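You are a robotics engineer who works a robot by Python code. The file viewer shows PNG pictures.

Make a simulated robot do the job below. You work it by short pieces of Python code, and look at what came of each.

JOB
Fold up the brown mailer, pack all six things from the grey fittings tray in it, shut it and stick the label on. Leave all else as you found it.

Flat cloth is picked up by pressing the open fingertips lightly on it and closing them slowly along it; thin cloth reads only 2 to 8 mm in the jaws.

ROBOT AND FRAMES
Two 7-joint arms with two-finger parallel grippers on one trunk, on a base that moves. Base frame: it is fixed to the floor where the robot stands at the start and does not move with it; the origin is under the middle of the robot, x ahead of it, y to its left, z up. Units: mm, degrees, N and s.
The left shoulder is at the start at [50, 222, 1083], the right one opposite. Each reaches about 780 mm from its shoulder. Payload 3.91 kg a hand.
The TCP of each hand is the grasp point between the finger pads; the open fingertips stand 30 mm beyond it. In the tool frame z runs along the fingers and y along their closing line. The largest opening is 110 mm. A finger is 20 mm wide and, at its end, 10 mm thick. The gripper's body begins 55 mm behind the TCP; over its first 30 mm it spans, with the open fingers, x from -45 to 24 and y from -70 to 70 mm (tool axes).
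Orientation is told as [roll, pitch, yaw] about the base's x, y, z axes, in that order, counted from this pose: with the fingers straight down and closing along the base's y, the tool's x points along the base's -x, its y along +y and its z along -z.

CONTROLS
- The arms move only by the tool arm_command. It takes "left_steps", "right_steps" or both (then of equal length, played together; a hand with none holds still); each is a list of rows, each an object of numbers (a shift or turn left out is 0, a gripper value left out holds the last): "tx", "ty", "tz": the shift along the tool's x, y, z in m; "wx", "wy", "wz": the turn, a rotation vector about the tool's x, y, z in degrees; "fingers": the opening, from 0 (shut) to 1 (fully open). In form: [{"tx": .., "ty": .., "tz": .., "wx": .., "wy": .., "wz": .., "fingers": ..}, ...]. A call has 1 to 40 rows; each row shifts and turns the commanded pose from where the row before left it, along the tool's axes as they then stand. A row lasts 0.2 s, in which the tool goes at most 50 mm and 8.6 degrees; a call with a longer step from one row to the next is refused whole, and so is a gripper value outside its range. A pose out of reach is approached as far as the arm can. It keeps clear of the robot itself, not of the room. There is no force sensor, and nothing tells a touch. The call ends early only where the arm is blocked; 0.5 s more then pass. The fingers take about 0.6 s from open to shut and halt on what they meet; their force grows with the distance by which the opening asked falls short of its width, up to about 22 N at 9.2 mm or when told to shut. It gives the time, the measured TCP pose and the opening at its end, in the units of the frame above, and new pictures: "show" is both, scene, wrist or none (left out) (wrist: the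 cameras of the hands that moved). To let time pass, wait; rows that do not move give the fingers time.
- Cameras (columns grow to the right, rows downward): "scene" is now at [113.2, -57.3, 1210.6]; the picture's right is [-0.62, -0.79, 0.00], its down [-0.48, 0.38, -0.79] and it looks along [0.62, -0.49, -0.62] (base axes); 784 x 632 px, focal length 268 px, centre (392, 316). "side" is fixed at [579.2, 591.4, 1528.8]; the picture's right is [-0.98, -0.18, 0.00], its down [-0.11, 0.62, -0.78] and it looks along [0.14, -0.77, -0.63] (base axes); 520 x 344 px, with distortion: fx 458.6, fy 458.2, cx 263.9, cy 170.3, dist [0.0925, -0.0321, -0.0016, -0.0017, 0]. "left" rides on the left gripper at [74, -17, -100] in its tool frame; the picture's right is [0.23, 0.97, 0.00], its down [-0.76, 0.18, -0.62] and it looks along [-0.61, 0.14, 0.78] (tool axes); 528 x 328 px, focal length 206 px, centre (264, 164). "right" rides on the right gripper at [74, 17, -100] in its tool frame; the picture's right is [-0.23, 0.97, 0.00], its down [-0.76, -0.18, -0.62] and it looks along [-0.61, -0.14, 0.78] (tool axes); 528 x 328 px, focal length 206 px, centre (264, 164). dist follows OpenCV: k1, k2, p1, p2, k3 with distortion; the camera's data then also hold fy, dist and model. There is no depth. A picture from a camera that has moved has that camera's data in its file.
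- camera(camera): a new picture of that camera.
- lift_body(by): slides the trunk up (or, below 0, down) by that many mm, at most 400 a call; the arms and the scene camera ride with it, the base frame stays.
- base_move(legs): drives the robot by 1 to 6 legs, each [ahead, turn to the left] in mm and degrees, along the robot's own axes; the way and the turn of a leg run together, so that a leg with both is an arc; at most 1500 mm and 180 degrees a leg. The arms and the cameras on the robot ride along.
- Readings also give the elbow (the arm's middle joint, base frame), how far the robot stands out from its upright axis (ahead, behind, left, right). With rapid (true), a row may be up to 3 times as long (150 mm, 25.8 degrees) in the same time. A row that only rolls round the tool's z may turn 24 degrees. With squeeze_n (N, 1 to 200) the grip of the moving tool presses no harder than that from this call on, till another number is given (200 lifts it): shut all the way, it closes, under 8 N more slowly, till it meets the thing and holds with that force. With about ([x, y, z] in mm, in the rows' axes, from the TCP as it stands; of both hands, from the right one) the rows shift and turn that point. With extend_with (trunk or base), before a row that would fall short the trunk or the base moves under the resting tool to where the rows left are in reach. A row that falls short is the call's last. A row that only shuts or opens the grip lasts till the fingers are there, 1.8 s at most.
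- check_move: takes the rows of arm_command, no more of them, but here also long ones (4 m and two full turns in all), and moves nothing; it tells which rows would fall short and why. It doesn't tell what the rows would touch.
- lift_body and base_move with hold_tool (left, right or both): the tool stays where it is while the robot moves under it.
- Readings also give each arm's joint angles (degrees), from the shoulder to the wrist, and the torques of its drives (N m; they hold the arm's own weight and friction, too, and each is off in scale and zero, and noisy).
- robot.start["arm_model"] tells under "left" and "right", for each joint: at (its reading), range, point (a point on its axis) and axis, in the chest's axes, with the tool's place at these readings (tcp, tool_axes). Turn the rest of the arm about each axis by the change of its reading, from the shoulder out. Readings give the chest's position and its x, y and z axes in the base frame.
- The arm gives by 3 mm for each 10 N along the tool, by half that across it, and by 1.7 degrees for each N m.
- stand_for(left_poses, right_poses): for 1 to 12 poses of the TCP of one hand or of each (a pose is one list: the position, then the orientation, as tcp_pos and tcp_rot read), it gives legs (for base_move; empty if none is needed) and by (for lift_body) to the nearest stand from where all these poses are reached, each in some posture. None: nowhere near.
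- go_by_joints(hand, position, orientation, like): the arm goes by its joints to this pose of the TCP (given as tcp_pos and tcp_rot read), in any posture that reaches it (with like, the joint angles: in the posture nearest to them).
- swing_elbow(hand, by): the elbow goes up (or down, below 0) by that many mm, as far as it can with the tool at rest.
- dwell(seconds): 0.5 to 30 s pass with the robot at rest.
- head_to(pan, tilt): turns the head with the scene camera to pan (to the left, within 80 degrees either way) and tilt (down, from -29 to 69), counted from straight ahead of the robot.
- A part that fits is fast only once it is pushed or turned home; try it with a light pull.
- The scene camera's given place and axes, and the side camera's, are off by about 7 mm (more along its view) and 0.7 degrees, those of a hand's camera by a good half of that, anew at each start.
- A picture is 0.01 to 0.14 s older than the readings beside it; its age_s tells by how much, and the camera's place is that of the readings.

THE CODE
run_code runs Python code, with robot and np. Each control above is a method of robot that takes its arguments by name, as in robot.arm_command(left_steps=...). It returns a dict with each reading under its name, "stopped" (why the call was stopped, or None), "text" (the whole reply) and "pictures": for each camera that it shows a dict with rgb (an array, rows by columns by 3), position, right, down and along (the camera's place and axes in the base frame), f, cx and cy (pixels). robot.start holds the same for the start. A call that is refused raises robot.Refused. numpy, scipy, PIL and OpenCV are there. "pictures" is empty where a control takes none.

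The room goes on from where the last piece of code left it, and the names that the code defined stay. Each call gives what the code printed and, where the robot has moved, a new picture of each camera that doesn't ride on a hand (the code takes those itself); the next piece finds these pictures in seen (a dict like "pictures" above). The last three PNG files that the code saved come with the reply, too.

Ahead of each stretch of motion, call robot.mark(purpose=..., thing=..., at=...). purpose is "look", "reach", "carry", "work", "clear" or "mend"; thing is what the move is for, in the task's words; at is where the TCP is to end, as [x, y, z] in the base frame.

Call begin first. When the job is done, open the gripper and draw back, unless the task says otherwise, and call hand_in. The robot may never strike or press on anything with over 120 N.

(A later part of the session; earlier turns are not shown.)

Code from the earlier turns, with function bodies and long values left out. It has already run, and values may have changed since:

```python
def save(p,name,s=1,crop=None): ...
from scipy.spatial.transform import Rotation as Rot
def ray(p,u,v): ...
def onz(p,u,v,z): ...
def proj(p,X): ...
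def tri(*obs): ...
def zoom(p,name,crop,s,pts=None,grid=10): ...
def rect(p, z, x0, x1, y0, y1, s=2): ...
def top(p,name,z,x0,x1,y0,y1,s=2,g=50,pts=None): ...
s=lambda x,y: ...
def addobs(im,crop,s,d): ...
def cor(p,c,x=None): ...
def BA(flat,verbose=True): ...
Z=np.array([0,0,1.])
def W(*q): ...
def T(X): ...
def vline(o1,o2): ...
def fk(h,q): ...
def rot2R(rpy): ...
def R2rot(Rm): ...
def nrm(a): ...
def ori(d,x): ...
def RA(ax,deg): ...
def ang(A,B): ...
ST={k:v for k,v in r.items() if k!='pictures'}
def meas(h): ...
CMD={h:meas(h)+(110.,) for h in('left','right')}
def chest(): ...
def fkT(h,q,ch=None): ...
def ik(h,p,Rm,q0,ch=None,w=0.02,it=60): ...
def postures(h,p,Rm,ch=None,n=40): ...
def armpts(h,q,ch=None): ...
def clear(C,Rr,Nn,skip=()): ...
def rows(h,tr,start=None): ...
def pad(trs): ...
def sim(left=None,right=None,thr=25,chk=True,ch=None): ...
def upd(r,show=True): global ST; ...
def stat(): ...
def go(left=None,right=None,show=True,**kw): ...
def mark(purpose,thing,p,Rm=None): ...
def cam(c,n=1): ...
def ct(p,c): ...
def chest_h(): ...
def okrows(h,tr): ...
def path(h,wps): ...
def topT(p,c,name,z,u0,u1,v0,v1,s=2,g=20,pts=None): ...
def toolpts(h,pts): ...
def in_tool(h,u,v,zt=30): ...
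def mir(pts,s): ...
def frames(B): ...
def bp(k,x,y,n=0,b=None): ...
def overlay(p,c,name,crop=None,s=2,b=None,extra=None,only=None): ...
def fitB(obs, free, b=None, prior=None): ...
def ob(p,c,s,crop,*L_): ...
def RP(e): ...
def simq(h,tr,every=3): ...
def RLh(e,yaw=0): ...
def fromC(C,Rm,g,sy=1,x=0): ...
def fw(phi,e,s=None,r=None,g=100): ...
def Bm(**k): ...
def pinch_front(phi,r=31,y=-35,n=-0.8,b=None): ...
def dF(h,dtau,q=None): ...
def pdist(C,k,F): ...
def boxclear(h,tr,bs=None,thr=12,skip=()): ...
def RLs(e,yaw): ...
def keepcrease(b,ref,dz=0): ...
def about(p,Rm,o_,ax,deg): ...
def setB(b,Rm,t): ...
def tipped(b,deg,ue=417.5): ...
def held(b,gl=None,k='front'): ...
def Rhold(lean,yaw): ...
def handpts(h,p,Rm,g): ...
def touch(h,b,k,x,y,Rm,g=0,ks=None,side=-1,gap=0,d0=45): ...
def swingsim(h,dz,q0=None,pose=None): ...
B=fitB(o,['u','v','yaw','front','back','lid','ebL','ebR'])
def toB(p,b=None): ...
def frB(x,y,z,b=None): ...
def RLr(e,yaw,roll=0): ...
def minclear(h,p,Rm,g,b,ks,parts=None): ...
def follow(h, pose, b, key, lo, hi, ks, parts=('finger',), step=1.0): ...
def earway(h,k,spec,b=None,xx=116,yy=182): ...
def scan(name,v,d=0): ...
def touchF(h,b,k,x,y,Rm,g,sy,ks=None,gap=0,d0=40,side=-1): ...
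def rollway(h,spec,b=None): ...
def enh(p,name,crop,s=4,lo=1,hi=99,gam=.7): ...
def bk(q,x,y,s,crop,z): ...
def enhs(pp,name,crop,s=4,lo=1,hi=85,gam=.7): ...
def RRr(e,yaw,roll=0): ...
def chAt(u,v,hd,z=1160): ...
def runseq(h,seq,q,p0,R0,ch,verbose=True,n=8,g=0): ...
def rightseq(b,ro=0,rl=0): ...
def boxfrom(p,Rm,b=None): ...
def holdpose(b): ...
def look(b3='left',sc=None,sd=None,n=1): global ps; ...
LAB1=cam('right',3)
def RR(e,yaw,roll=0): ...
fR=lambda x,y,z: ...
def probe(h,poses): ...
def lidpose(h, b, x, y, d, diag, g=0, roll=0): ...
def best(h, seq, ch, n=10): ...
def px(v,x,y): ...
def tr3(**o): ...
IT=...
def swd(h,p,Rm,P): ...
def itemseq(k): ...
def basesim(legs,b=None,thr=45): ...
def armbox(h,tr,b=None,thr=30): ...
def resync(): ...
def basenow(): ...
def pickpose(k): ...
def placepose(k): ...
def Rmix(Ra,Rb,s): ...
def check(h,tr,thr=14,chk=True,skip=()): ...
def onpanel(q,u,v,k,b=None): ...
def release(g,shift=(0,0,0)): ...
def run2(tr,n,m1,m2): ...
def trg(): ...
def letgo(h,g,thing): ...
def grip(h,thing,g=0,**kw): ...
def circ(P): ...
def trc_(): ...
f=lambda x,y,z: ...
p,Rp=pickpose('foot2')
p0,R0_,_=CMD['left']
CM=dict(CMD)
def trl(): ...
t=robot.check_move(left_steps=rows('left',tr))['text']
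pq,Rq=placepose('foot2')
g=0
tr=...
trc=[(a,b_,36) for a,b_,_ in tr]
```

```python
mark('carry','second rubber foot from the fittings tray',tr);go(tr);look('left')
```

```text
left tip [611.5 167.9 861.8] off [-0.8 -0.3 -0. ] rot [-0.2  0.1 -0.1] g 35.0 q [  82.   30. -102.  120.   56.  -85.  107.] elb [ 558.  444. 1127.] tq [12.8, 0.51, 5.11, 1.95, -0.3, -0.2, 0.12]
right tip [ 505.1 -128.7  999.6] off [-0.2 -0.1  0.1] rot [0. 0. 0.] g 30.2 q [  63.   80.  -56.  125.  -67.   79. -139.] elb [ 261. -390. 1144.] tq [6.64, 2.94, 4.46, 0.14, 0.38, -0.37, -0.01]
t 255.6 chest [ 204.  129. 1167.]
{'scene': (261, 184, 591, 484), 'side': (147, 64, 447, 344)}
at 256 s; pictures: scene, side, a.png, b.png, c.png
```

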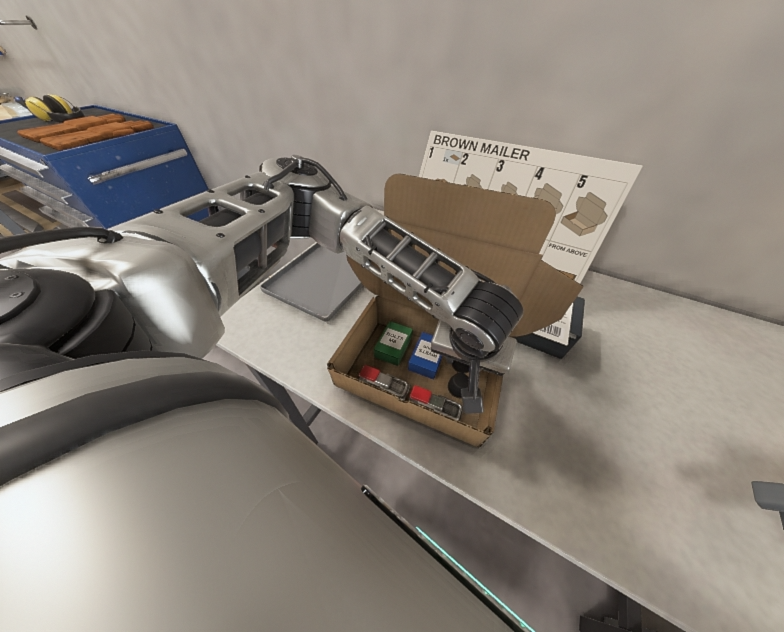

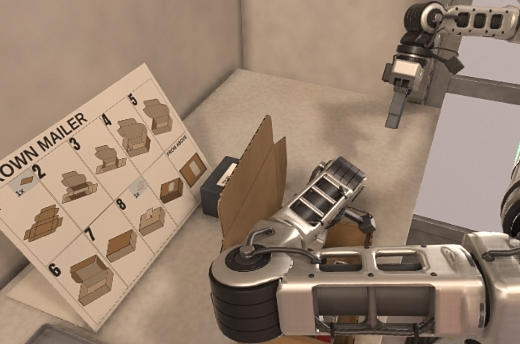

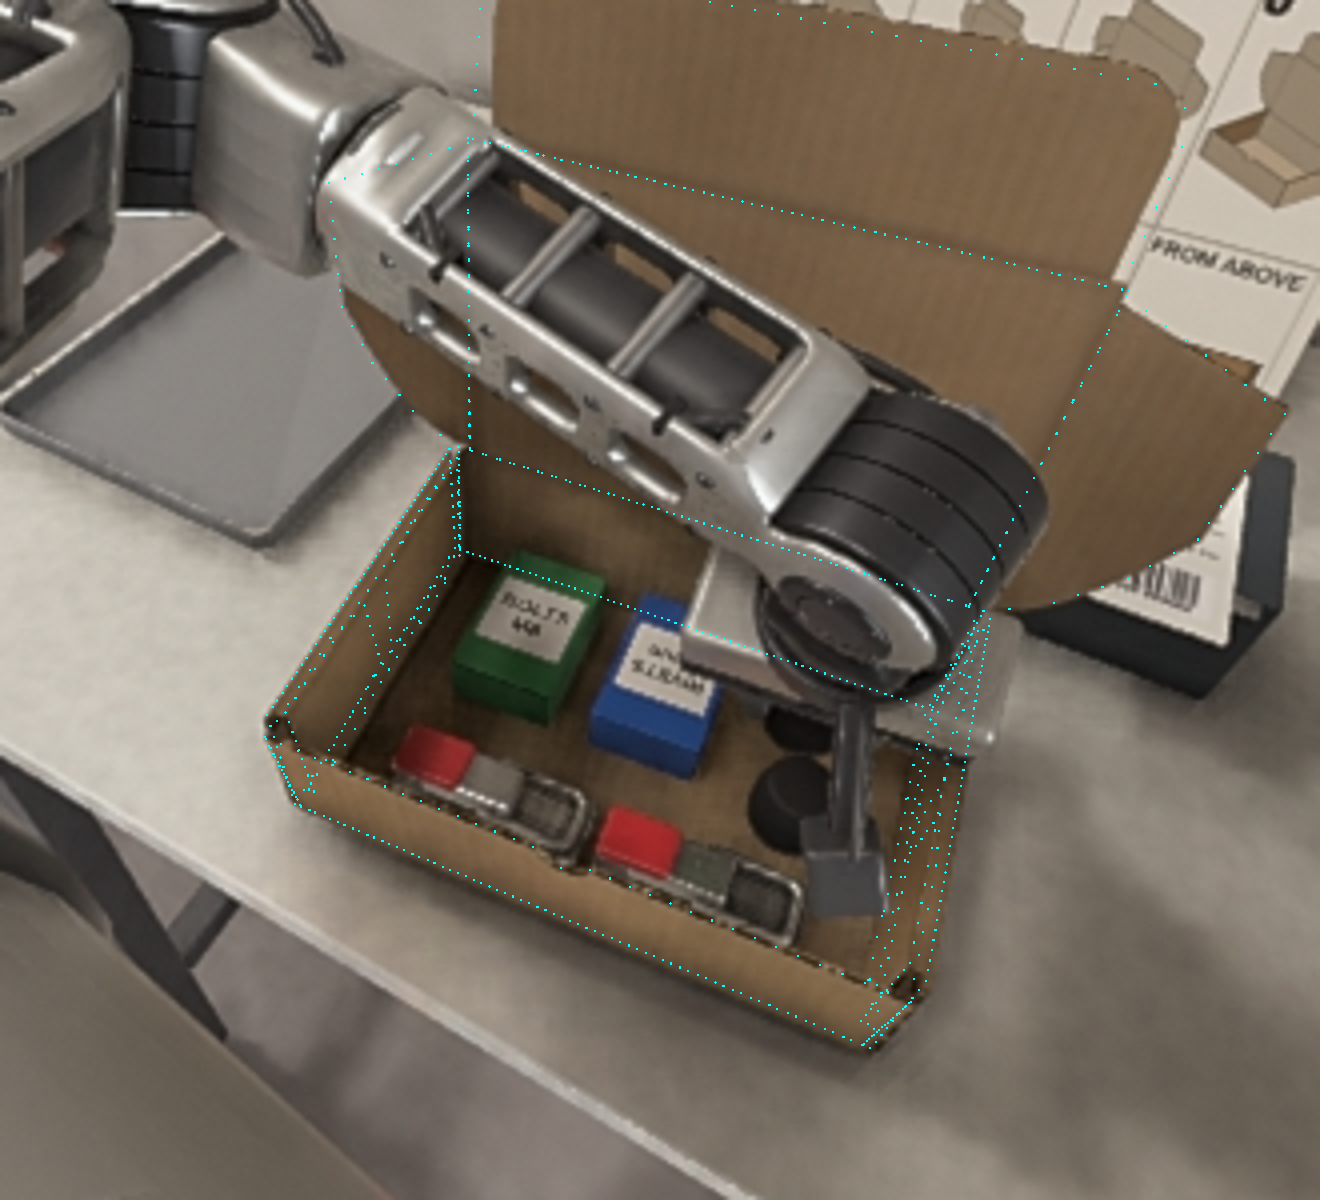

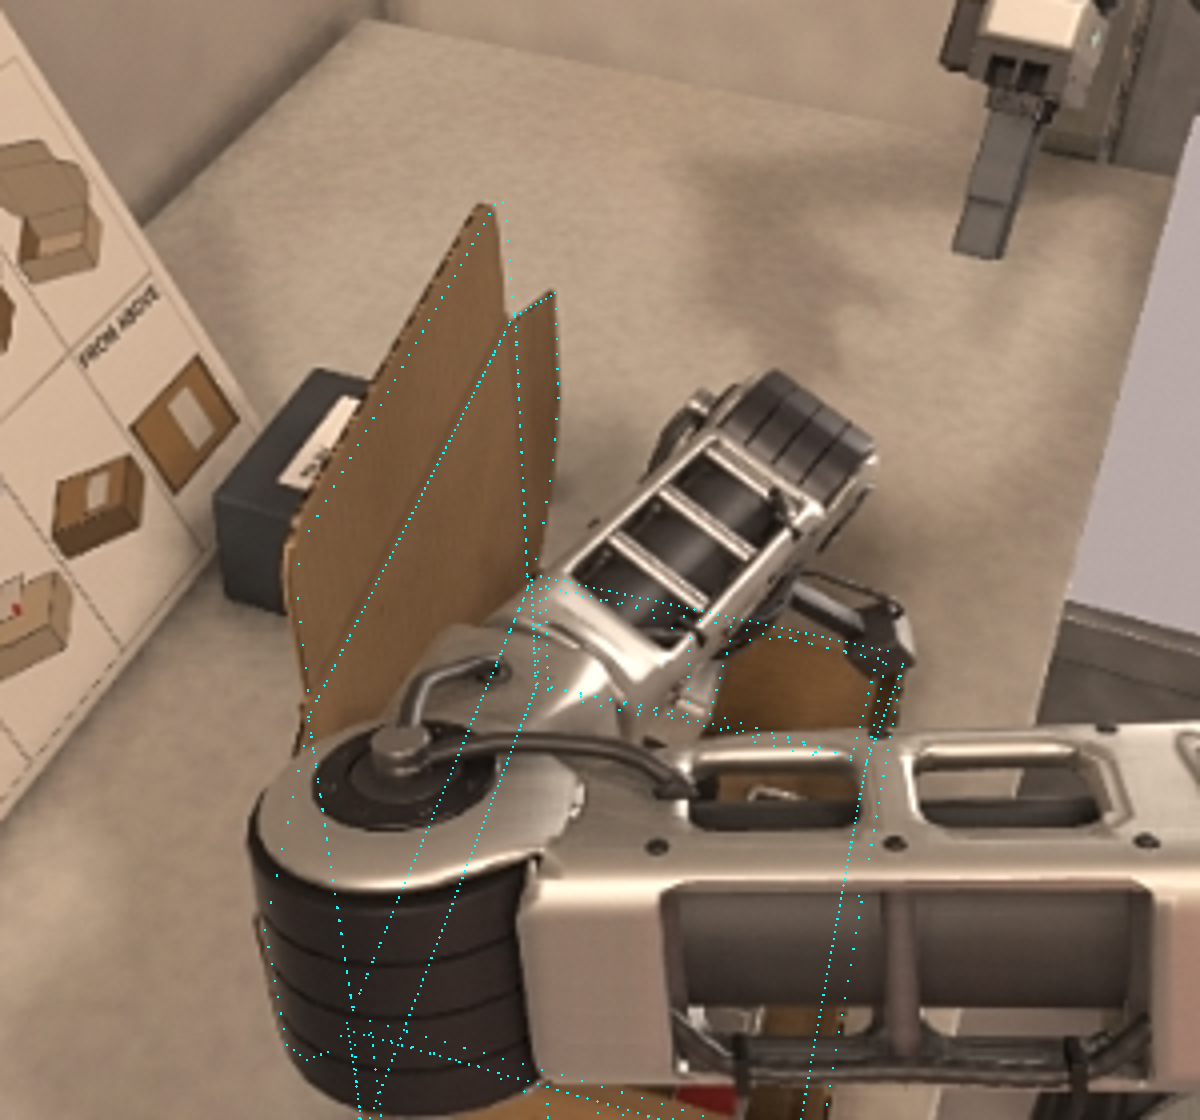

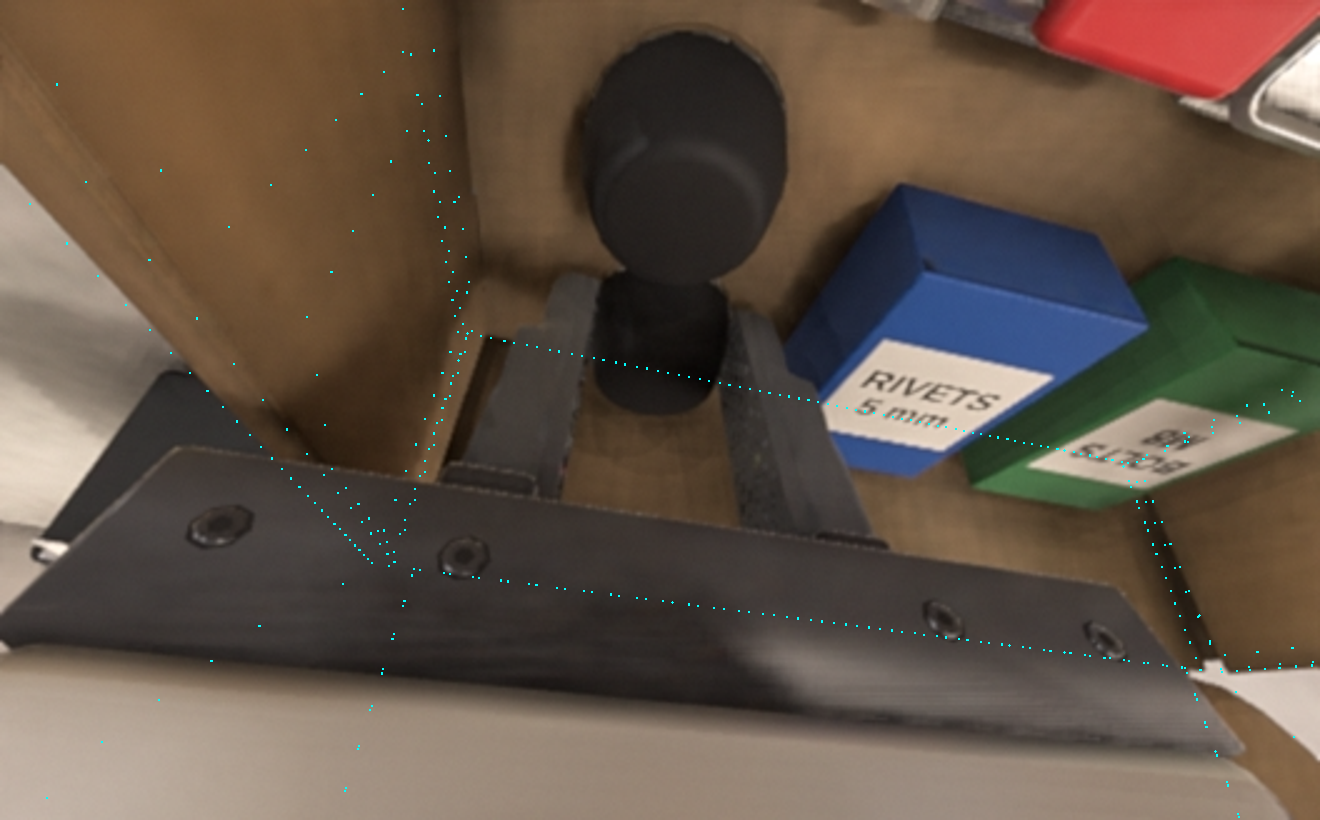

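```python
from PIL import Image
S_=cam('side',4)
im=Image.fromarray(S_['rgb']).crop((0,60,220,340)).resize((220*5,280*5),Image.LANCZOS);im.save('a.png')
im=Image.fromarray(LAB1['rgb']).resize((528*2,328*2),Image.LANCZOS);im.save('b.png')
```

```text
at 256 s; pictures: a.png, b.png
```

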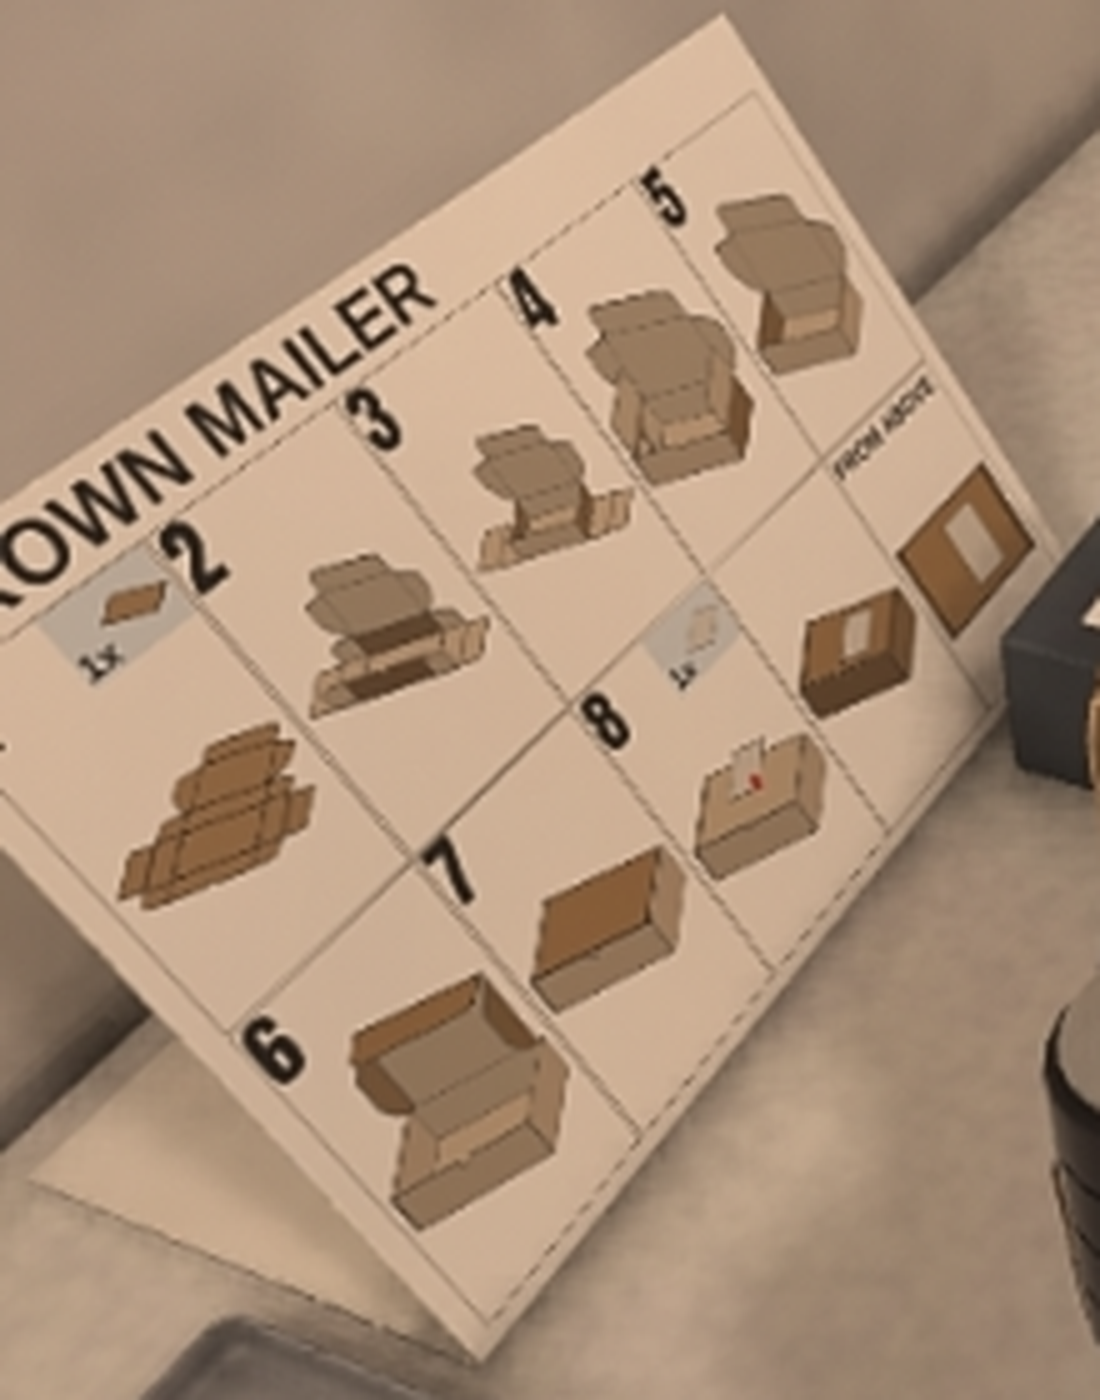

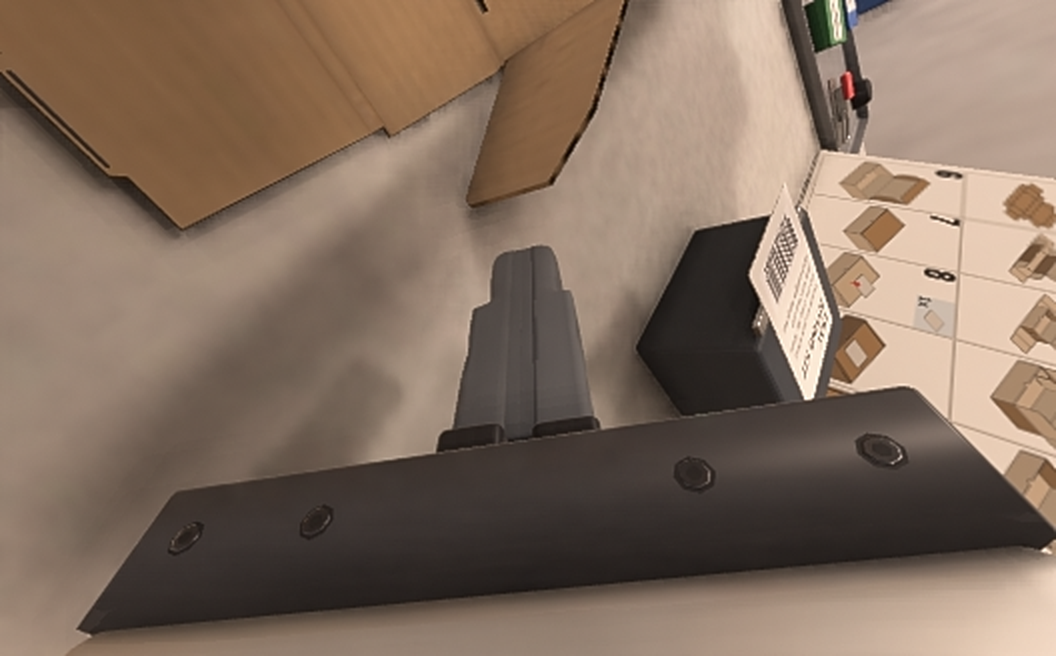

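```python
def Bl(**k): return {**B,**k}
Rbx=RA(Z,B['yaw'])
def Rpush(d=(.32,.5,-.8),x=(-.19,.87,.46)): return Rbx@ori(d,x)
def Rlab(yaw,e=0,side=1): # pointing forward-left, closing upright; side=1: camera on the left
    d=np.array([np.cos(np.radians(e))*np.cos(np.radians(yaw)),np.cos(np.radians(e))*np.sin(np.radians(yaw)),-np.sin(np.radians(e))]);return ori(d,side*np.cross(Z,d))
dR_,dL_=35,20
def seqR(side=1,ly=40):
    S=[('pinch',*lidpose('right',B,328,92,-1.5,dR_)),('behind',*lidpose('right',B,272,162,-14,dR_)),('scoop',*lidpose('right',B,272,103,18,dR_)),('l30',*lidpose('right',Bl(lid=30),272,103,18,dR_)),('l55',*lidpose('right',Bl(lid=55),272,103,18,dR_))]
    S+=[('tuck0',frB(-75,5,205),Rpush()),('tuck100',frB(-78,5,100),Rpush()),('press',frB(-50,5,72),Rpush())]
    S+=[('prelab',np.array([600,0,990.]),Rlab(ly,25,side)),('lab',np.array([700,55,925.]),Rlab(ly,0,side)),('lift',np.array([680,55,975.]),Rlab(ly,0,side)),('place',frB(-45,-25,92),Rlab(ly+6,10,side))]
    return S
def seqL():
    S=[('behind',*lidpose('left',B,274,165,-14,dL_)),('scoop',*lidpose('left',B,274,117,18,dL_)),('pinch',*lidpose('left',B,280,82,2,dL_))]
    S+=[('l%d'%a,*lidpose('left',Bl(lid=a),280,82,2,dL_)) for a in(30,55,76)]
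    S+=[('out',*lidpose('left',Bl(lid=76),305,150,2,dL_)),('above',frB(0,100,140),Rbx@RLr(50,0)),('press',frB(40,-17,75),Rbx@RLr(60,0))]
    return S
P0=basenow();qR=np.array(ST['right_joint angles']);qL=np.array(ST['left_joint angles'])
def ride(h,Q,pose=None):
    p,Rm=(pose or CMD[h])[:2];D=RA(Z,Q[2]-P0[2]);return np.array([Q[0],Q[1],0])+D@(p-[P0[0],P0[1],0]),D@Rm
for Q in[(125,115,9),(95,115,9),(95,150,0),(110,170,0),(70,130,5),(100,129,-7)]:
    ch=chAt(*Q,1167);w,_=runseq('right',seqR(),qR,*ride('right',Q),ch,False);o=best('left',seqL(),ch,8)
    print(Q,'R',w,'L',[(a[0]) for a in o][:4])
Q=(95,150,0);ch=chAt(*Q,1167);runseq('right',seqR(),qR,*ride('right',Q),ch);o=best('left',seqL(),ch,10)
for a in o[:3]:print(a)
```

```text
(125, 115, 9) R [0, 0, -3, ('label', 'finger')] L [16, 0, 0, 0]
(95, 115, 9) R [0, 0, -3, ('label', 'finger')] L [10, 0, 0, 0]
(95, 150, 0) R [0, 0, -3, ('label', 'finger')] L [20, 0, 0, 0]
(110, 170, 0) R [0, 0, -3, ('label', 'finger')] L [26, 0, 0, 0]
(70, 130, 5) R [0, 0, -3, ('label', 'finger')] L [10, 0, 0, 0]
(100, 129, -7) R [0, 0, -3, ('label', 'finger')] L [0, 0]
   pinch [ 85.  18. -64.  52. -59.  83. -61.] 0.0 elb [ 433. -147. 1151.] ('label', 'finger') 172
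   behind [ 80.  22. -63.  45. -59.  87. -73.] 0.0 elb [ 425. -168. 1129.] ('label', 'finger') 109
   scoop [ 77.  25. -64.  63. -60.  77. -61.] 0.0 elb [ 418. -181. 1115.] ('label', 'finger') 122
   l30 [ 65.  44. -63. 102. -76.  50. -66.] 0.0 elb [ 355. -265. 1079.] ('label', 'finger') 136
   l55 [ 51.  53. -65. 117. -95.  26. -77.] 0.0 elb [ 302. -298. 1051.] ('label', 'finger') 144
   tuck0 [  79.   19.  -66.  118. -109.   81.   -8.] 0.0 elb [ 429. -153. 1123.] ('table', 'elbow') 209
   tuck100 [  68.   22.  -76.  119. -123.   72.   -9.] 0.0 elb [ 408. -168. 1064.] ('table', 'elbow') 150
   press [  65.   22.  -77.  112. -124.   67.  -15.] 0.0 elb [ 404. -166. 1054.] ('table', 'elbow') 140
   prelab [  64.   69.  -78.  122. -135.   23.  -56.] 0.0 elb [ 258. -344. 1116.] ('label', 'finger') 106
   lab [  34.   38.  -53.   86. -163.   -8.  -58.] 0.0 elb [ 292. -241.  970.] ('label', 'finger') -3
   lift [  34.   43.  -50.   98. -163.    1.  -55.] 0.0 elb [ 283. -262.  983.] ('label', 'finger') 39
   place [   1.   15.  -38.  125. -164.   36.  -92.] 0.0 elb [ 167. -138.  877.] ('table', 'flange') 78
(20, array([[ 59.,  44., -32.,  54., 122., -95., 105.],
       [ 51.,  47., -31.,  73., 123., -85., 114.],
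       [ 55.,  42., -33.,  71., 120., -83., 115.],
       [ 31.,  54., -21., 101., 119., -63.,  94.],
       [  6.,  54.,  -8., 113., 118., -51.,  65.],
       [ -7.,  43.,  -1., 113., 118., -51.,  33.],
       [-18.,  46.,  15., 112., 127., -60.,  28.],
       [ 47.,  52., -32., 103.,  99., -87.,  45.],
       [ 56.,  30., -49.,  90.,  78., -86.,  53.]]))
(0, array([[  80.,   53.,  -82.,   54.,  -25.,   84.,  -88.],
       [  79.,   59.,  -82.,   73.,  -25.,   71.,  -83.],
       [  80.,   53.,  -82.,   71.,  -26.,   68.,  -81.],
       [  70.,   70.,  -77.,  101.,  -28.,   46., -107.],
       [  51.,   78.,  -70.,  113.,  -16.,   32., -150.],
       [   2.,   66.,  -24.,  113.,  -28.,   34., -172.],
       [ -24.,   66.,    5.,  112.,  -27.,   47., -172.],
       [  57.,   59.,  -48.,  103.,  -74.,   78., -137.],
       [  64.,   35.,  -62.,   90.,  -94.,   78., -126.]]))
(0, array([[ 109.,   44., -147.,   54.,   21.,   83., -109.],
       [ 117.,   48., -147.,   73.,   18.,   69., -109.],
       [ 115.,   42., -147.,   71.,   23.,   67., -109.],
       [ 123.,   61., -147.,  101.,   17.,   43., -142.],
       [ 100.,   76., -126.,  113.,   10.,   31., -172.],
       [   2.,   66.,  -24.,  113.,  -28.,   34., -172.],
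       [ -24.,   66.,    5.,  112.,  -27.,   47., -172.],
       [  57.,   59.,  -48.,  103.,  -74.,   78., -137.],
       [  64.,   35.,  -62.,   90.,  -94.,   78., -126.]]))
at 256 s; pictures: none, as the robot has not moved
```

```python
def seqL2(): return [('up',frB(25,40,110),Rhold(10,6)),('left',frB(20,200,150),Rbx@RLr(55,0,0))]+seqL()
def seqR2():
    S=seqR()[:5];Rq_=Rpush((.3,.5,-.8),(-.8,.6,0))
    S+=[('tuck0',frB(-75,5,205),Rq_),('tuck100',frB(-78,5,100),Rq_),('press',frB(-50,5,72),Rq_)]
    return S
def seqLab(ly=25,side=-1): return [('prelab',np.array([640,25,935.]),Rlab(ly,4,side)),('lab',np.array([700,55,925.]),Rlab(ly,3,side)),('lift',np.array([680,55,975.]),Rlab(ly,3,side)),('place',frB(-35,-25,92),Rlab(ly+6,10,side))]
for Q in[(204,129,-7),(150,136,-7),(110,140,-7),(130,133,0),(105,135,0),(110,128,8),(130,128,8)]:
    ch=chAt(*Q,1167);w,qs=runseq('right',seqR2(),qR,*ride('right',Q),ch,False);S=seqL2();q_,_=ik('left',*S[0][1:],qL,ch);wl,ql_=runseq('left',S,q_,*S[0][1:],ch,False)
    print(Q,'R',w,'L',wl,'swd R',[round(swd('right',s[1],s[2],Q)) for s in seqR2()+seqLab()],'L',[round(swd('left',s[1],s[2],Q)) for s in S])
Q=(120,134,0);ch=chAt(*Q,1167);runseq('right',seqR2(),qR,*ride('right',Q),ch);S=seqL2();q_,_=ik('left',*S[0][1:],qL,ch);runseq('left',S,q_,*S[0][1:],ch)
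for m,q_,e in postures('right',*seqLab()[0][1:],ch,10)[:4]:
    print(m,q_,e);runseq('right',seqLab(),q_,*seqLab()[0][1:],ch)
```

```text
(204, 129, -7) R [10, 0, 109, ('label', 'finger')] L [0, 0, 77, ('table', 'wrist')] swd R [468, 475, 441, 320, 262, 298, 287, 313, 301, 359, 314, 282] L [266, 338, 440, 388, 387, 300, 265, 279, 306, 279, 306]
(150, 136, -7) R [21, 0, 109, ('label', 'finger')] L [0, 52, 77, ('table', 'wrist')] swd R [520, 529, 494, 373, 312, 332, 322, 349, 341, 401, 358, 302] L [320, 377, 479, 430, 432, 340, 299, 305, 324, 325, 359]
(110, 140, -7) R [27, 0, 109, ('label', 'finger')] L [0, 105, 77, ('table', 'wrist')] swd R [559, 569, 533, 412, 349, 361, 351, 379, 373, 434, 392, 323] L [359, 409, 511, 463, 467, 373, 328, 330, 343, 361, 399]
(130, 133, 0) R [19, 0, 109, ('label', 'finger')] L [0, 0, 77, ('table', 'wrist')] swd R [513, 522, 486, 365, 305, 325, 315, 342, 336, 394, 351, 298] L [366, 414, 516, 468, 472, 379, 333, 334, 346, 368, 406]
(105, 135, 0) R [25, 0, 109, ('label', 'finger')] L [0, 0, 77, ('table', 'wrist')] swd R [537, 547, 511, 390, 328, 343, 333, 361, 355, 415, 372, 310] L [391, 435, 537, 490, 495, 400, 352, 352, 360, 391, 431]
(110, 128, 8) R [17, 0, 109, ('label', 'finger')] L [0, 0, 77, ('table', 'wrist')] swd R [502, 511, 475, 355, 294, 315, 305, 332, 327, 385, 342, 290] L [416, 459, 561, 515, 520, 425, 376, 373, 379, 417, 457]
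(130, 128, 8) R [13, 0, 109, ('label', 'finger')] L [0, 0, 77, ('table', 'wrist')] swd R [482, 491, 456, 335, 276, 300, 290, 316, 312, 370, 325, 280] L [397, 441, 543, 497, 502, 407, 359, 357, 366, 397, 437]
   pinch [ 83.  21. -64.  62. -60.  78. -55.] 0.0 elb [ 453. -178. 1143.] ('label', 'finger') 172
   behind [ 78.  27. -63.  58. -59.  82. -66.] 0.0 elb [ 440. -206. 1118.] ('label', 'finger') 109
   scoop [ 76.  27. -65.  72. -61.  73. -56.] 0.0 elb [ 437. -208. 1109.] ('label', 'finger') 122
   l30 [ 65.  44. -65. 108. -81.  47. -59.] 0.0 elb [ 378. -284. 1081.] ('label', 'finger') 136
   l55 [  52.   53.  -69.  123. -109.   24.  -63.] 0.0 elb [ 328. -314. 1053.] ('label', 'finger') 144
   tuck0 [  86.   18.  -73.  119. -106.   76.  -49.] 0.0 elb [ 459. -162. 1155.] ('table', 'elbow') 241
   tuck100 [  75.   20.  -84.  121. -123.   68.  -48.] 0.0 elb [ 447. -172. 1095.] ('table', 'elbow') 181
   press [  73.   20.  -86.  114. -124.   63.  -54.] 0.0 elb [ 444. -172. 1083.] ('table', 'flange') 158
   up [ 94.  40. -93. 108.  84. -86.  75.] 0.0 elb [ 410.  532. 1185.] ('label', 'body') 190
   left [ 86.  76. -82.  96. 121. -79.  24.] 0.0 elb [ 262.  640. 1163.] ('tray', 'finger') 147
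   behind [ 81.  59. -86.  61. 158. -82.  91.] 0.0 elb [ 337.  602. 1144.] ('tray', 'body') 177
   scoop [ 81.  64. -86.  79. 158. -70.  95.] 0.0 elb [ 315.  616. 1146.] ('tray', 'body') 178
   pinch [ 83.  59. -87.  78. 157. -67.  98.] 0.0 elb [ 338.  602. 1146.] ('tray', 'body') 185
   l30 [ 73.  76. -82. 105. 156. -46.  69.] 0.0 elb [ 257.  640. 1143.] ('tray', 'body') 161
   l55 [ 28.  82. -48. 116. 164. -34.  29.] 0.0 elb [ 208.  649. 1124.] ('tray', 'body') 128
   l76 [ -9.  72. -18. 116. 164. -34.  -3.] 0.0 elb [ 174.  638. 1069.] ('table', 'wrist') 77
   out [-42.  71.  17. 113. 164. -48.  -3.] 0.0 elb [ 122.  639. 1086.] ('table', 'wrist') 87
   above [-43. 122.  28. 108. 151. -46.  14.] 0.0 elb [ 297.  603. 1277.] ('tray', 'body') 164
   press [-64. 147.  44.  97. 139. -36.  35.] 0.0 elb [ 408.  507. 1265.] ('label', 'finger') 142
29 [ -1.  19. -18. 115.  18. -21. -90.] [ 184. -181.  884.]
   prelab [ -1.  19. -18. 115.  19. -21. -90.] 0.0 elb [ 184. -181.  884.] ('label', 'finger') 44
   lab [ 10.  14. -22. 100.  18. -17. -91.] 0.0 elb [ 240. -151.  884.] ('label', 'finger') -4
   lift [  9.  13. -20. 111.  16. -28. -90.] 0.0 elb [ 235. -147.  882.] ('label', 'finger') 39
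   place [-17.  -7. -38. 125. -12. -35. -95.] 0.0 elb [100. -39. 881.] ('table', 'cam') 73
29 [  -4.   10.  -11.  115.   34.  -26. -113.] [ 172. -136.  872.]
   prelab [  -4.   10.  -11.  115.   34.  -26. -113.] 0.0 elb [ 171. -135.  872.] ('label', 'finger') 44
   lab [   8.    6.  -15.  100.   34.  -21. -115.] 0.0 elb [ 229. -112.  876.] ('label', 'finger') -4
   lift [   6.    2.  -11.  111.   27.  -33. -112.] 0.0 elb [221. -92. 873.] ('label', 'finger') 39
   place [ -23.  -16.  -33.  125.   -1.  -33. -115.] 0.0 elb [ 73.   5. 901.] ('table', 'cam') 73
29 [  6.  34. -32. 115. -16. -21. -43.] [ 215. -244.  917.]
   prelab [  6.  34. -32. 115. -16. -21. -43.] 0.0 elb [ 215. -245.  917.] ('label', 'finger') 44
   lab [ 17.  25. -36. 100. -16. -17. -44.] 0.0 elb [ 266. -204.  909.] ('label', 'finger') -4
   lift [ 19.  30. -38. 111. -11. -27. -44.] 0.0 elb [ 272. -227.  924.] ('label', 'finger') 39
   place [  4.  13. -55. 125. -31. -46. -52.] 0.0 elb [ 201. -138.  875.] ('table', 'cam') 73
29 [ 17.  44. -48. 115. -36. -27. -12.] [ 250. -284.  957.]
   prelab [ 17.  44. -48. 115. -36. -27. -12.] 0.0 elb [ 250. -284.  957.] ('label', 'finger') 44
   lab [ 26.  33. -50. 100. -36. -22. -13.] 0.0 elb [ 294. -239.  941.] ('label', 'finger') -4
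   lift [ 31.  40. -54. 111. -26. -31. -17.] 0.0 elb [ 304. -265.  968.] ('label', 'finger') 39
   place [ 22.  22. -72. 125. -35. -57. -30.] 0.0 elb [ 282. -180.  906.] ('table', 'cam') 73
at 256 s; pictures: none, as the robot has not moved
```

```python
def unride(Q,p,Rm):
    D=RA(Z,P0[2]-Q[2]);return np.array([P0[0],P0[1],0])+D@(p-[Q[0],Q[1],0]),D@Rm
def chkseq(h,Q,S,pre=()):
    tr=[(a,b_,20) for a,b_ in pre]+[(*unride(Q,s[1],s[2]),20) for s in S]
    return robot.check_move(**{h+'_steps':rows(h,tr)})['text']
for Q in[(120,134,0),(130,138,-7),(110,135,-3),(120,130,5)]:
    S=seqL2();print(Q,chkseq('left',Q,S[1:],[S[0][1:]]))
    print('  R',chkseq('right',Q,seqR2()+[('mid',np.array([540,60,1010.]),Rbx@ori([.6,.45,-.65],[0,-1,-.3]))]+seqLab()))
    print('  R+',chkseq('right',Q,seqR2()+seqLab(25,1)))
```

```text
(120, 134, 0) every row is in reach
  R right hand would fall short: row 6, 7, 8, 9, 10, 11, 12, 13 (row 6: the arm would meet the other arm; short by 58.0 mm and 15.0 degrees; the last pose is in reach with the trunk moved by 50.0 mm; with extend_with the robot looks for a place from which the rows are in reach)
  R+ right hand would fall short: row 6, 7, 8, 9, 12 (row 6: the arm would meet the other arm; short by 58.0 mm and 15.0 degrees; the last pose is in reach with the trunk moved by 50.0 mm; with extend_with the robot looks for a place from which the rows are in reach)
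(130, 138, -7) left hand would fall short: row 8, 9 (row 8: joint 3, 5 at its end (1 is at the shoulder); short by 36.0 mm and 15.0 degrees; another posture of the arm reaches the last pose; with extend_with the robot looks for a place from which the rows are in reach)
  R right hand would fall short: row 6, 7, 8, 9, 10, 11, 12, 13 (row 6: the arm would meet the other arm; short by 97.0 mm and 26.0 degrees; the last pose is in reach with the trunk moved by 50.0 mm; with extend_with the robot looks for a place from which the rows are in reach)
  R+ right hand would fall short: row 6, 7, 8, 9, 12 (row 6: the arm would meet the other arm; short by 97.0 mm and 26.0 degrees; the last pose is in reach with the trunk moved by 50.0 mm; with extend_with the robot looks for a place from which the rows are in reach)
(110, 135, -3) every row is in reach
  R right hand would fall short: row 6, 7, 8, 9, 10, 11, 12, 13 (row 6: the arm would meet the other arm; short by 64.0 mm and 17.0 degrees; the last pose is in reach with the trunk moved by 50.0 mm; with extend_with the robot looks for a place from which the rows are in reach)
  R+ right hand would fall short: row 6, 7, 8, 9, 10, 11, 12 (row 6: the arm would meet the other arm; short by 64.0 mm and 17.0 degrees; the last pose is in reach with the trunk moved by 50.0 mm; with extend_with the robot looks for a place from which the rows are in reach)
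(120, 130, 5) every row is in reach
  R right hand would fall short: row 6, 7, 8, 9, 10, 11, 12, 13 (row 6: the arm would meet the other arm; short by 32.0 mm and 9.0 degrees; another posture of the arm reaches the last pose; with extend_with the robot looks for a place from which the rows are in reach)
  R+ right hand would fall short: row 6, 7, 8, 9, 12 (row 6: the arm would meet the other arm; short by 32.0 mm and 9.0 degrees; another posture of the arm reaches the last pose; with extend_with the robot looks for a place from which the rows are in reach)
at 256 s; pictures: scene, side
```

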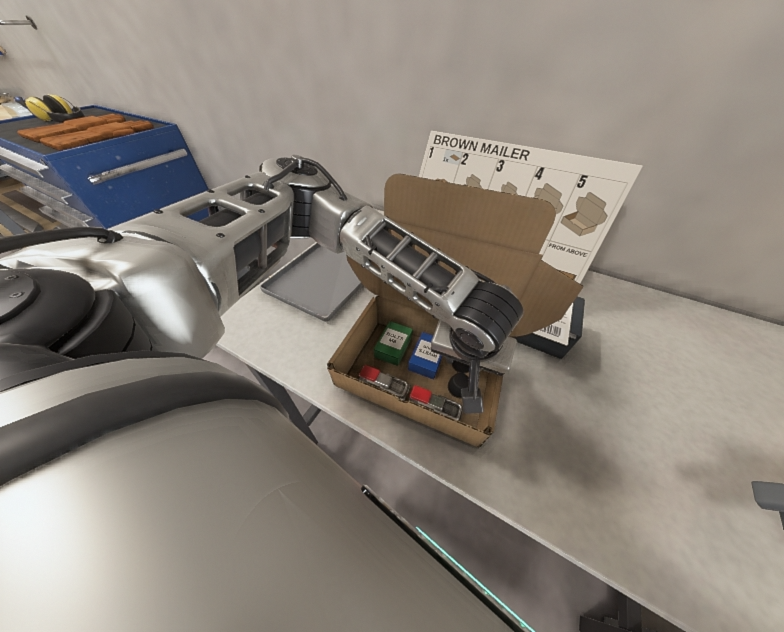

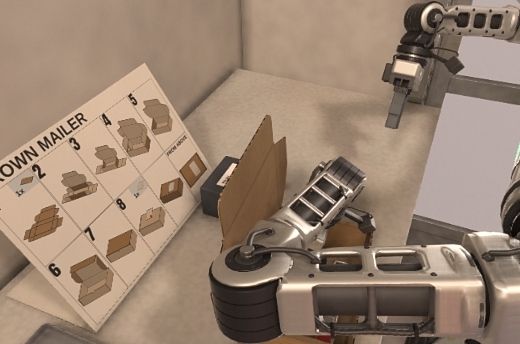

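```python
def chk2(Q,pairs,pre):
    Lr=[(pre[0],pre[1],20)]+[(*unride(Q,*a),20) for a,b_ in pairs];Rr_=[CMD['right']]+[(*unride(Q,*b_),20) for a,b_ in pairs]
    return robot.check_move(left_steps=rows('left',Lr),right_steps=rows('right',Rr_))['text']
L_={s[0]:s[1:] for s in seqL2()};Lp=[s[1:] for s in seqL2()];R_={s[0]:s[1:] for s in seqR2()}
print(list(L_),list(R_))
def pairs(side,ly=25):
    lab={s[0]:s[1:] for s in seqLab(ly,side)};mid=(np.array([540,60,1010.]),Rbx@ori([.6,.45,-.65],[0,-1,-.3]) if side<0 else Rlab(ly,30,1))
    return [(Lp[1],R_['pinch']),(Lp[2],R_['pinch']),(Lp[3],R_['pinch']),(Lp[4],R_['pinch']),(Lp[4],R_['behind']),(Lp[4],R_['scoop']),(L_['l30'],R_['l30']),(L_['l55'],R_['l55']),(L_['l55'],R_['tuck0']),(L_['l76'],R_['tuck100']),(L_['out'],R_['press']),(L_['out'],mid),(L_['out'],lab['prelab']),(L_['above'],lab['lab']),(L_['above'],lab['lift']),(L_['above'],lab['place']),(L_['press'],lab['place'])]
for Q in[(120,134,0),(100,136,0),(110,130,4)]:
    for side in(-1,1):print(Q,side,chk2(Q,pairs(side),L_['up']))
```

```text
['up', 'left', 'behind', 'scoop', 'pinch', 'l30', 'l55', 'l76', 'out', 'above', 'press'] ['pinch', 'behind', 'scoop', 'l30', 'l55', 'tuck0', 'tuck100', 'press']
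(120, 134, 0) -1 right hand would fall short: row 14, 15, 16, 17, 18 (row 14: joint 5, 7 at its end (1 is at the shoulder); short by 85.0 mm and 32.0 degrees; the last pose is in reach with the trunk moved by 50.0 mm; with extend_with the robot looks for a place from which the rows are in reach)
(120, 134, 0) 1 right hand would fall short: row 13, 14, 15, 16, 17, 18 (row 13: joint 4 at its end (1 is at the shoulder); short by 11.0 mm and 2.0 degrees; the last pose is in reach with the trunk moved by 50.0 mm; with extend_with the robot looks for a place from which the rows are in reach)
(100, 136, 0) -1 right hand would fall short: row 14, 15, 16, 17, 18 (row 14: joint 5, 7 at its end (1 is at the shoulder); short by 83.0 mm and 31.0 degrees; the last pose is in reach with the trunk moved by 50.0 mm; with extend_with the robot looks for a place from which the rows are in reach)
(100, 136, 0) 1 every row is in reach
(110, 130, 4) -1 right hand would fall short: row 14, 15, 16, 17, 18 (row 14: joint 5, 7 at its end (1 is at the shoulder); short by 86.0 mm and 32.0 degrees; another posture of the arm reaches the last pose; with extend_with the robot looks for a place from which the rows are in reach)
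(110, 130, 4) 1 right hand would fall short: row 13, 14, 15, 16, 17, 18 (row 13: joint 4 at its end (1 is at the shoulder); short by 22.0 mm and 5.0 degrees; another posture of the arm reaches the last pose; with extend_with the robot looks for a place from which the rows are in reach)
at 256 s; pictures: scene, side
```

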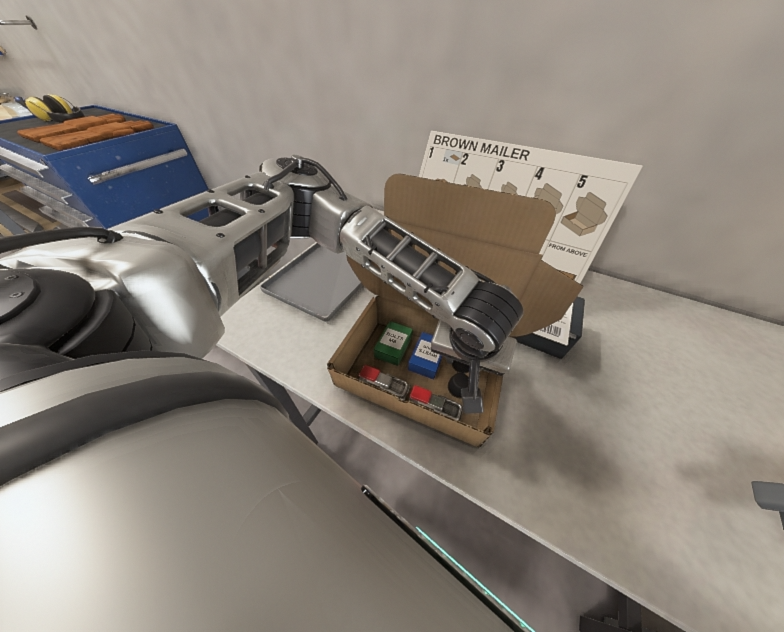

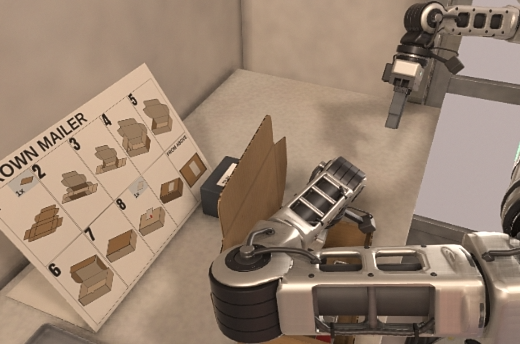

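```python
p0,R0_,_=CMD['left'];CM=dict(CMD);CMD['left']=(p0,R0_,45)
Rend=Rmix(Rhold(8,6),lidpose('left',B,274,165,-14,20)[1],.38)
def trw():return path('left',[(.6,frB(44,-67,62),Rhold(17,6),45),(.5,frB(30,-15,112),Rmix(Rhold(10,6),Rend,.2),34),(1.0,frB(8,130,150),Rend,14)])
tr=trw();check('left',tr,thr=25);simq('left',tr,2);CMD.update(CM)
for a in tr: print(toB(a[0]).round(0),end=' ')
```

```text
left slowed 1.05
left vs box {('back', 'finger'): (24.2, 0), ('outR', 'finger'): (17.0, 0), ('outR', 'body'): (19.4, 0), ('inR', 'finger'): (11.4, 0), ('inR', 'body'): (20.5, 0), ('lid', 'body'): (2.5, 10), ('tuck', 'body'): (-0.2, 9), ('tuck', 'flange'): (20.6, 8), ('dL', 'body'): (3.8, 10)}
left arm vs box {}
n 12 near {} hands (np.float64(208.3), 'body', 'finger', 1)
left q [ 87.  87. -80. 123. 117. -85.  80.] elbow [ 352.  633. 1169.] max step 36 8.0
every row is in reach
0 [611. 168. 872.] [  83.   30. -101.  120.   58.  -86.  107.] elb [ 559.  444. 1131.] 0.0
2 [605. 171. 908.] [ 87.  32. -97. 122.  66. -88. 105.] elb [ 559.  450. 1150.] 0.0
4 [594. 193. 945.] [ 90.  38. -91. 124.  78. -89. 101.] elb [ 545.  482. 1166.] 0.0
6 [579. 238. 972.] [ 91.  52. -86. 126.  91. -88.  96.] elb [ 505.  539. 1171.] 0.0
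8 [563. 299. 990.] [ 89.  70. -81. 127. 104. -86.  89.] elb [ 433.  600. 1169.] 0.0
10 [ 550.  352. 1001.] [ 88.  84. -80. 124. 115. -85.  82.] elb [ 366.  629. 1169.] 0.0
11 [ 548.  363. 1003.] [ 87.  87. -80. 123. 117. -85.  80.] elb [ 352.  633. 1169.] 0.0
[ 51. -71.  19.] [ 49. -70.  35.] [ 45. -68.  55.] [ 42. -63.  72.] [ 37. -45.  92.] [ 31. -21. 109.] [ 27.   2. 119.] [ 22.  32. 129.] [ 17.  65. 137.] [ 13.  95. 144.] [  9. 118. 148.] [  8. 130. 150.]
at 256 s; pictures: scene, side
```

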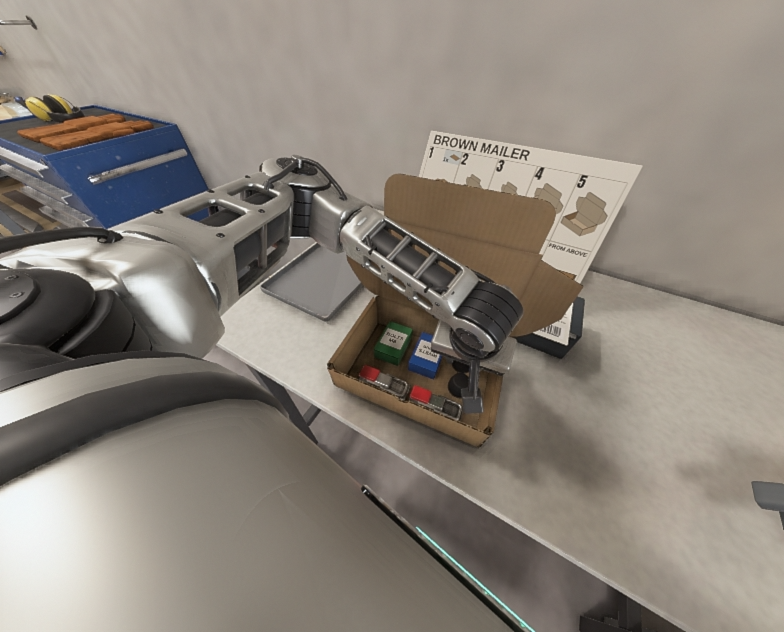

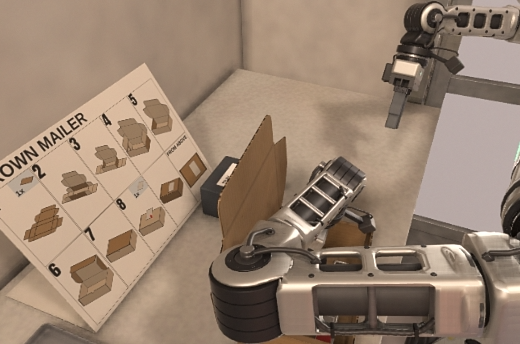

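```python
CM=dict(CMD);CMD['left']=(p0,R0_,45)
Rend=Rbx@RA([1,0,0],-30)@Rhold(4,32)
print(Rend.round(2),lidpose('left',B,274,165,-14,20)[1].round(2))
def trw():return path('left',[(.6,frB(43,-67,62),Rhold(17,6),45),(.5,frB(18,-15,110),Rmix(Rhold(10,6),Rend,.2),34),(1.1,frB(-22,135,148),Rend,14)])
tr=trw();check('left',tr,thr=35);simq('left',tr,2);CMD.update(CM)
print(np.degrees(Rot.from_matrix(Rend.T@lidpose('left',B,274,165,-14,20)[1]).magnitude()))
```

```text
[[-0.79 -0.6   0.11]
 [-0.58  0.68 -0.46]
 [ 0.2  -0.42 -0.88]] [[ 0.09 -0.99  0.08]
 [-0.33 -0.1  -0.94]
 [ 0.94  0.06 -0.34]]
left slowed 1.02
left vs box {('front', 'cam'): (28.0, 0), ('back', 'finger'): (24.3, 0), ('lid', 'body'): (26.4, 0), ('outR', 'finger'): (17.3, 0), ('outR', 'body'): (20.2, 0), ('inR', 'finger'): (11.8, 0), ('inR', 'body'): (21.3, 0), ('inR', 'cam'): (32.6, 0), ('dR', 'body'): (26.4, 0), ('lid', 'finger'): (34.7, 2)}
left arm vs box {}
n 12 near {} hands (np.float64(208.3), 'body', 'finger', 1)
left q [ 87. 104. -81. 138. 112. -71.  78.] elbow [ 265.  641. 1173.] max step 36 7.7
every row is in reach
0 [611. 168. 872.] [  83.   30. -101.  120.   58.  -86.  107.] elb [ 559.  444. 1131.] 0.0
2 [604. 171. 910.] [ 87.  32. -97. 122.  66. -89. 105.] elb [ 559.  450. 1151.] 0.0
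4 [585. 198. 948.] [ 90.  41. -91. 127.  78. -89. 103.] elb [ 539.  492. 1166.] 0.0
6 [562. 245. 973.] [ 90.  57. -85. 134.  88. -85. 100.] elb [ 488.  558. 1169.] 0.0
8 [538. 305. 989.] [ 88.  80. -80. 139.  99. -78.  92.] elb [ 384.  623. 1169.] 0.0
10 [ 521.  354. 1000.] [ 87. 100. -80. 139. 110. -72.  81.] elb [ 285.  642. 1172.] 0.0
11 [ 517.  365. 1001.] [ 87. 104. -81. 138. 112. -71.  78.] elb [ 265.  641. 1173.] 0.0
73.730732744966
at 256 s; pictures: scene, side
```

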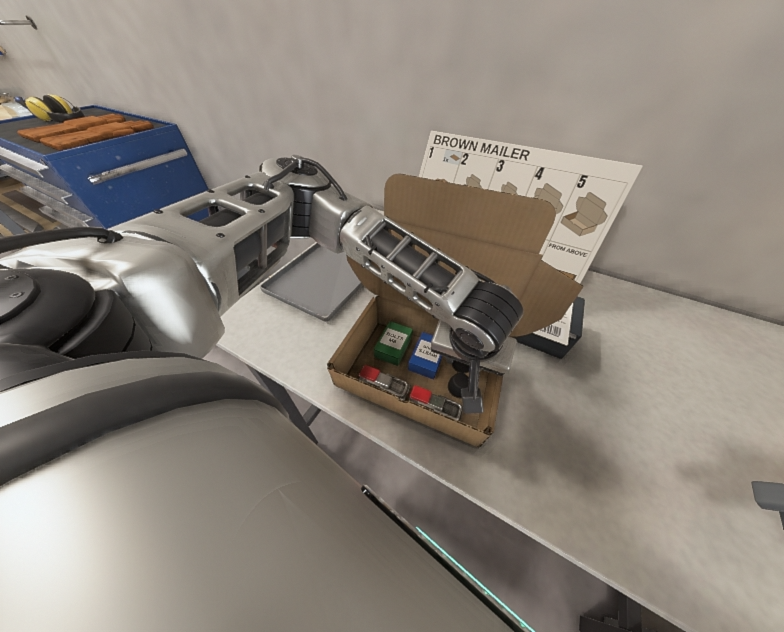

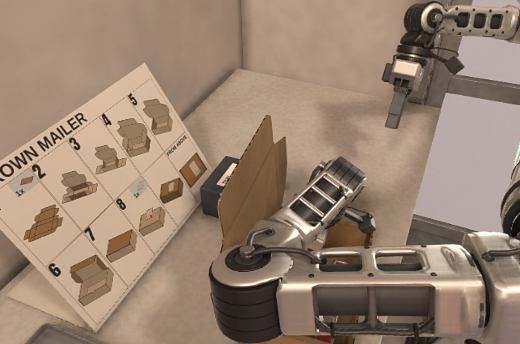

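```python
letgo('left',45,'second rubber foot')
tr=trw();mark('clear','second rubber foot',tr);go(tr,show=False)
mark('reach','lid of the mailer',*CMD['left'][:2])
r=robot.base_move(legs=[[-104,7]],hold_tool='both');upd(r,False);print(r['text'][:300]);stat();resync();print(basenow());look('left')
```

```text
left slowed 1.02
clock: 262.2
left_tcp_pos: [587.3, 249.3, 1027.6]
left_tcp_rot: [-25.5, 12.1, 23.0]
left_grip_width: 14.0
left_joint angles: [86.6, 71.7, -80.4, 111.8, 108.6, -74.0, 77.7]
left_joint torques: [10.01, 1.19, 5.73, 0.08, 0.45, 0.18, -0.01]
left_elbow: [398.9, 555.3, 1166.4]
right_tcp_pos: [456.5, -255.
left tip [ 517.3  364.  1001.1] off [ 0.1 -1.3  0.1] rot [-0.1  0.4  0. ] g 14.0 q [ 87.  72. -80. 112. 109. -74.  78.] elb [ 260.  632. 1166.] tq [10.01, 1.19, 5.73, 0.08, 0.45, 0.18, -0.01]
right tip [ 504.2 -128.7  999.8] off [-1.1 -0.1  0.3] rot [ 0.2 -0.  -0.2] g 30.2 q [  65.   74.  -56.  108.  -70.   83. -144.] elb [ 242. -368. 1138.] tq [7.62, 3.41, 5.27, 0.76, 0.48, -0.36, -0.03]
t 262.2 chest [ 100.  136. 1167.]
(np.float64(100.09838665934898), np.float64(135.56357544781514), np.float64(-0.06223926573429905))
{'scene': (318, 155, 648, 455), 'side': (147, 64, 447, 344)}
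at 262 s; pictures: scene, side, a.png, b.png, c.png
```

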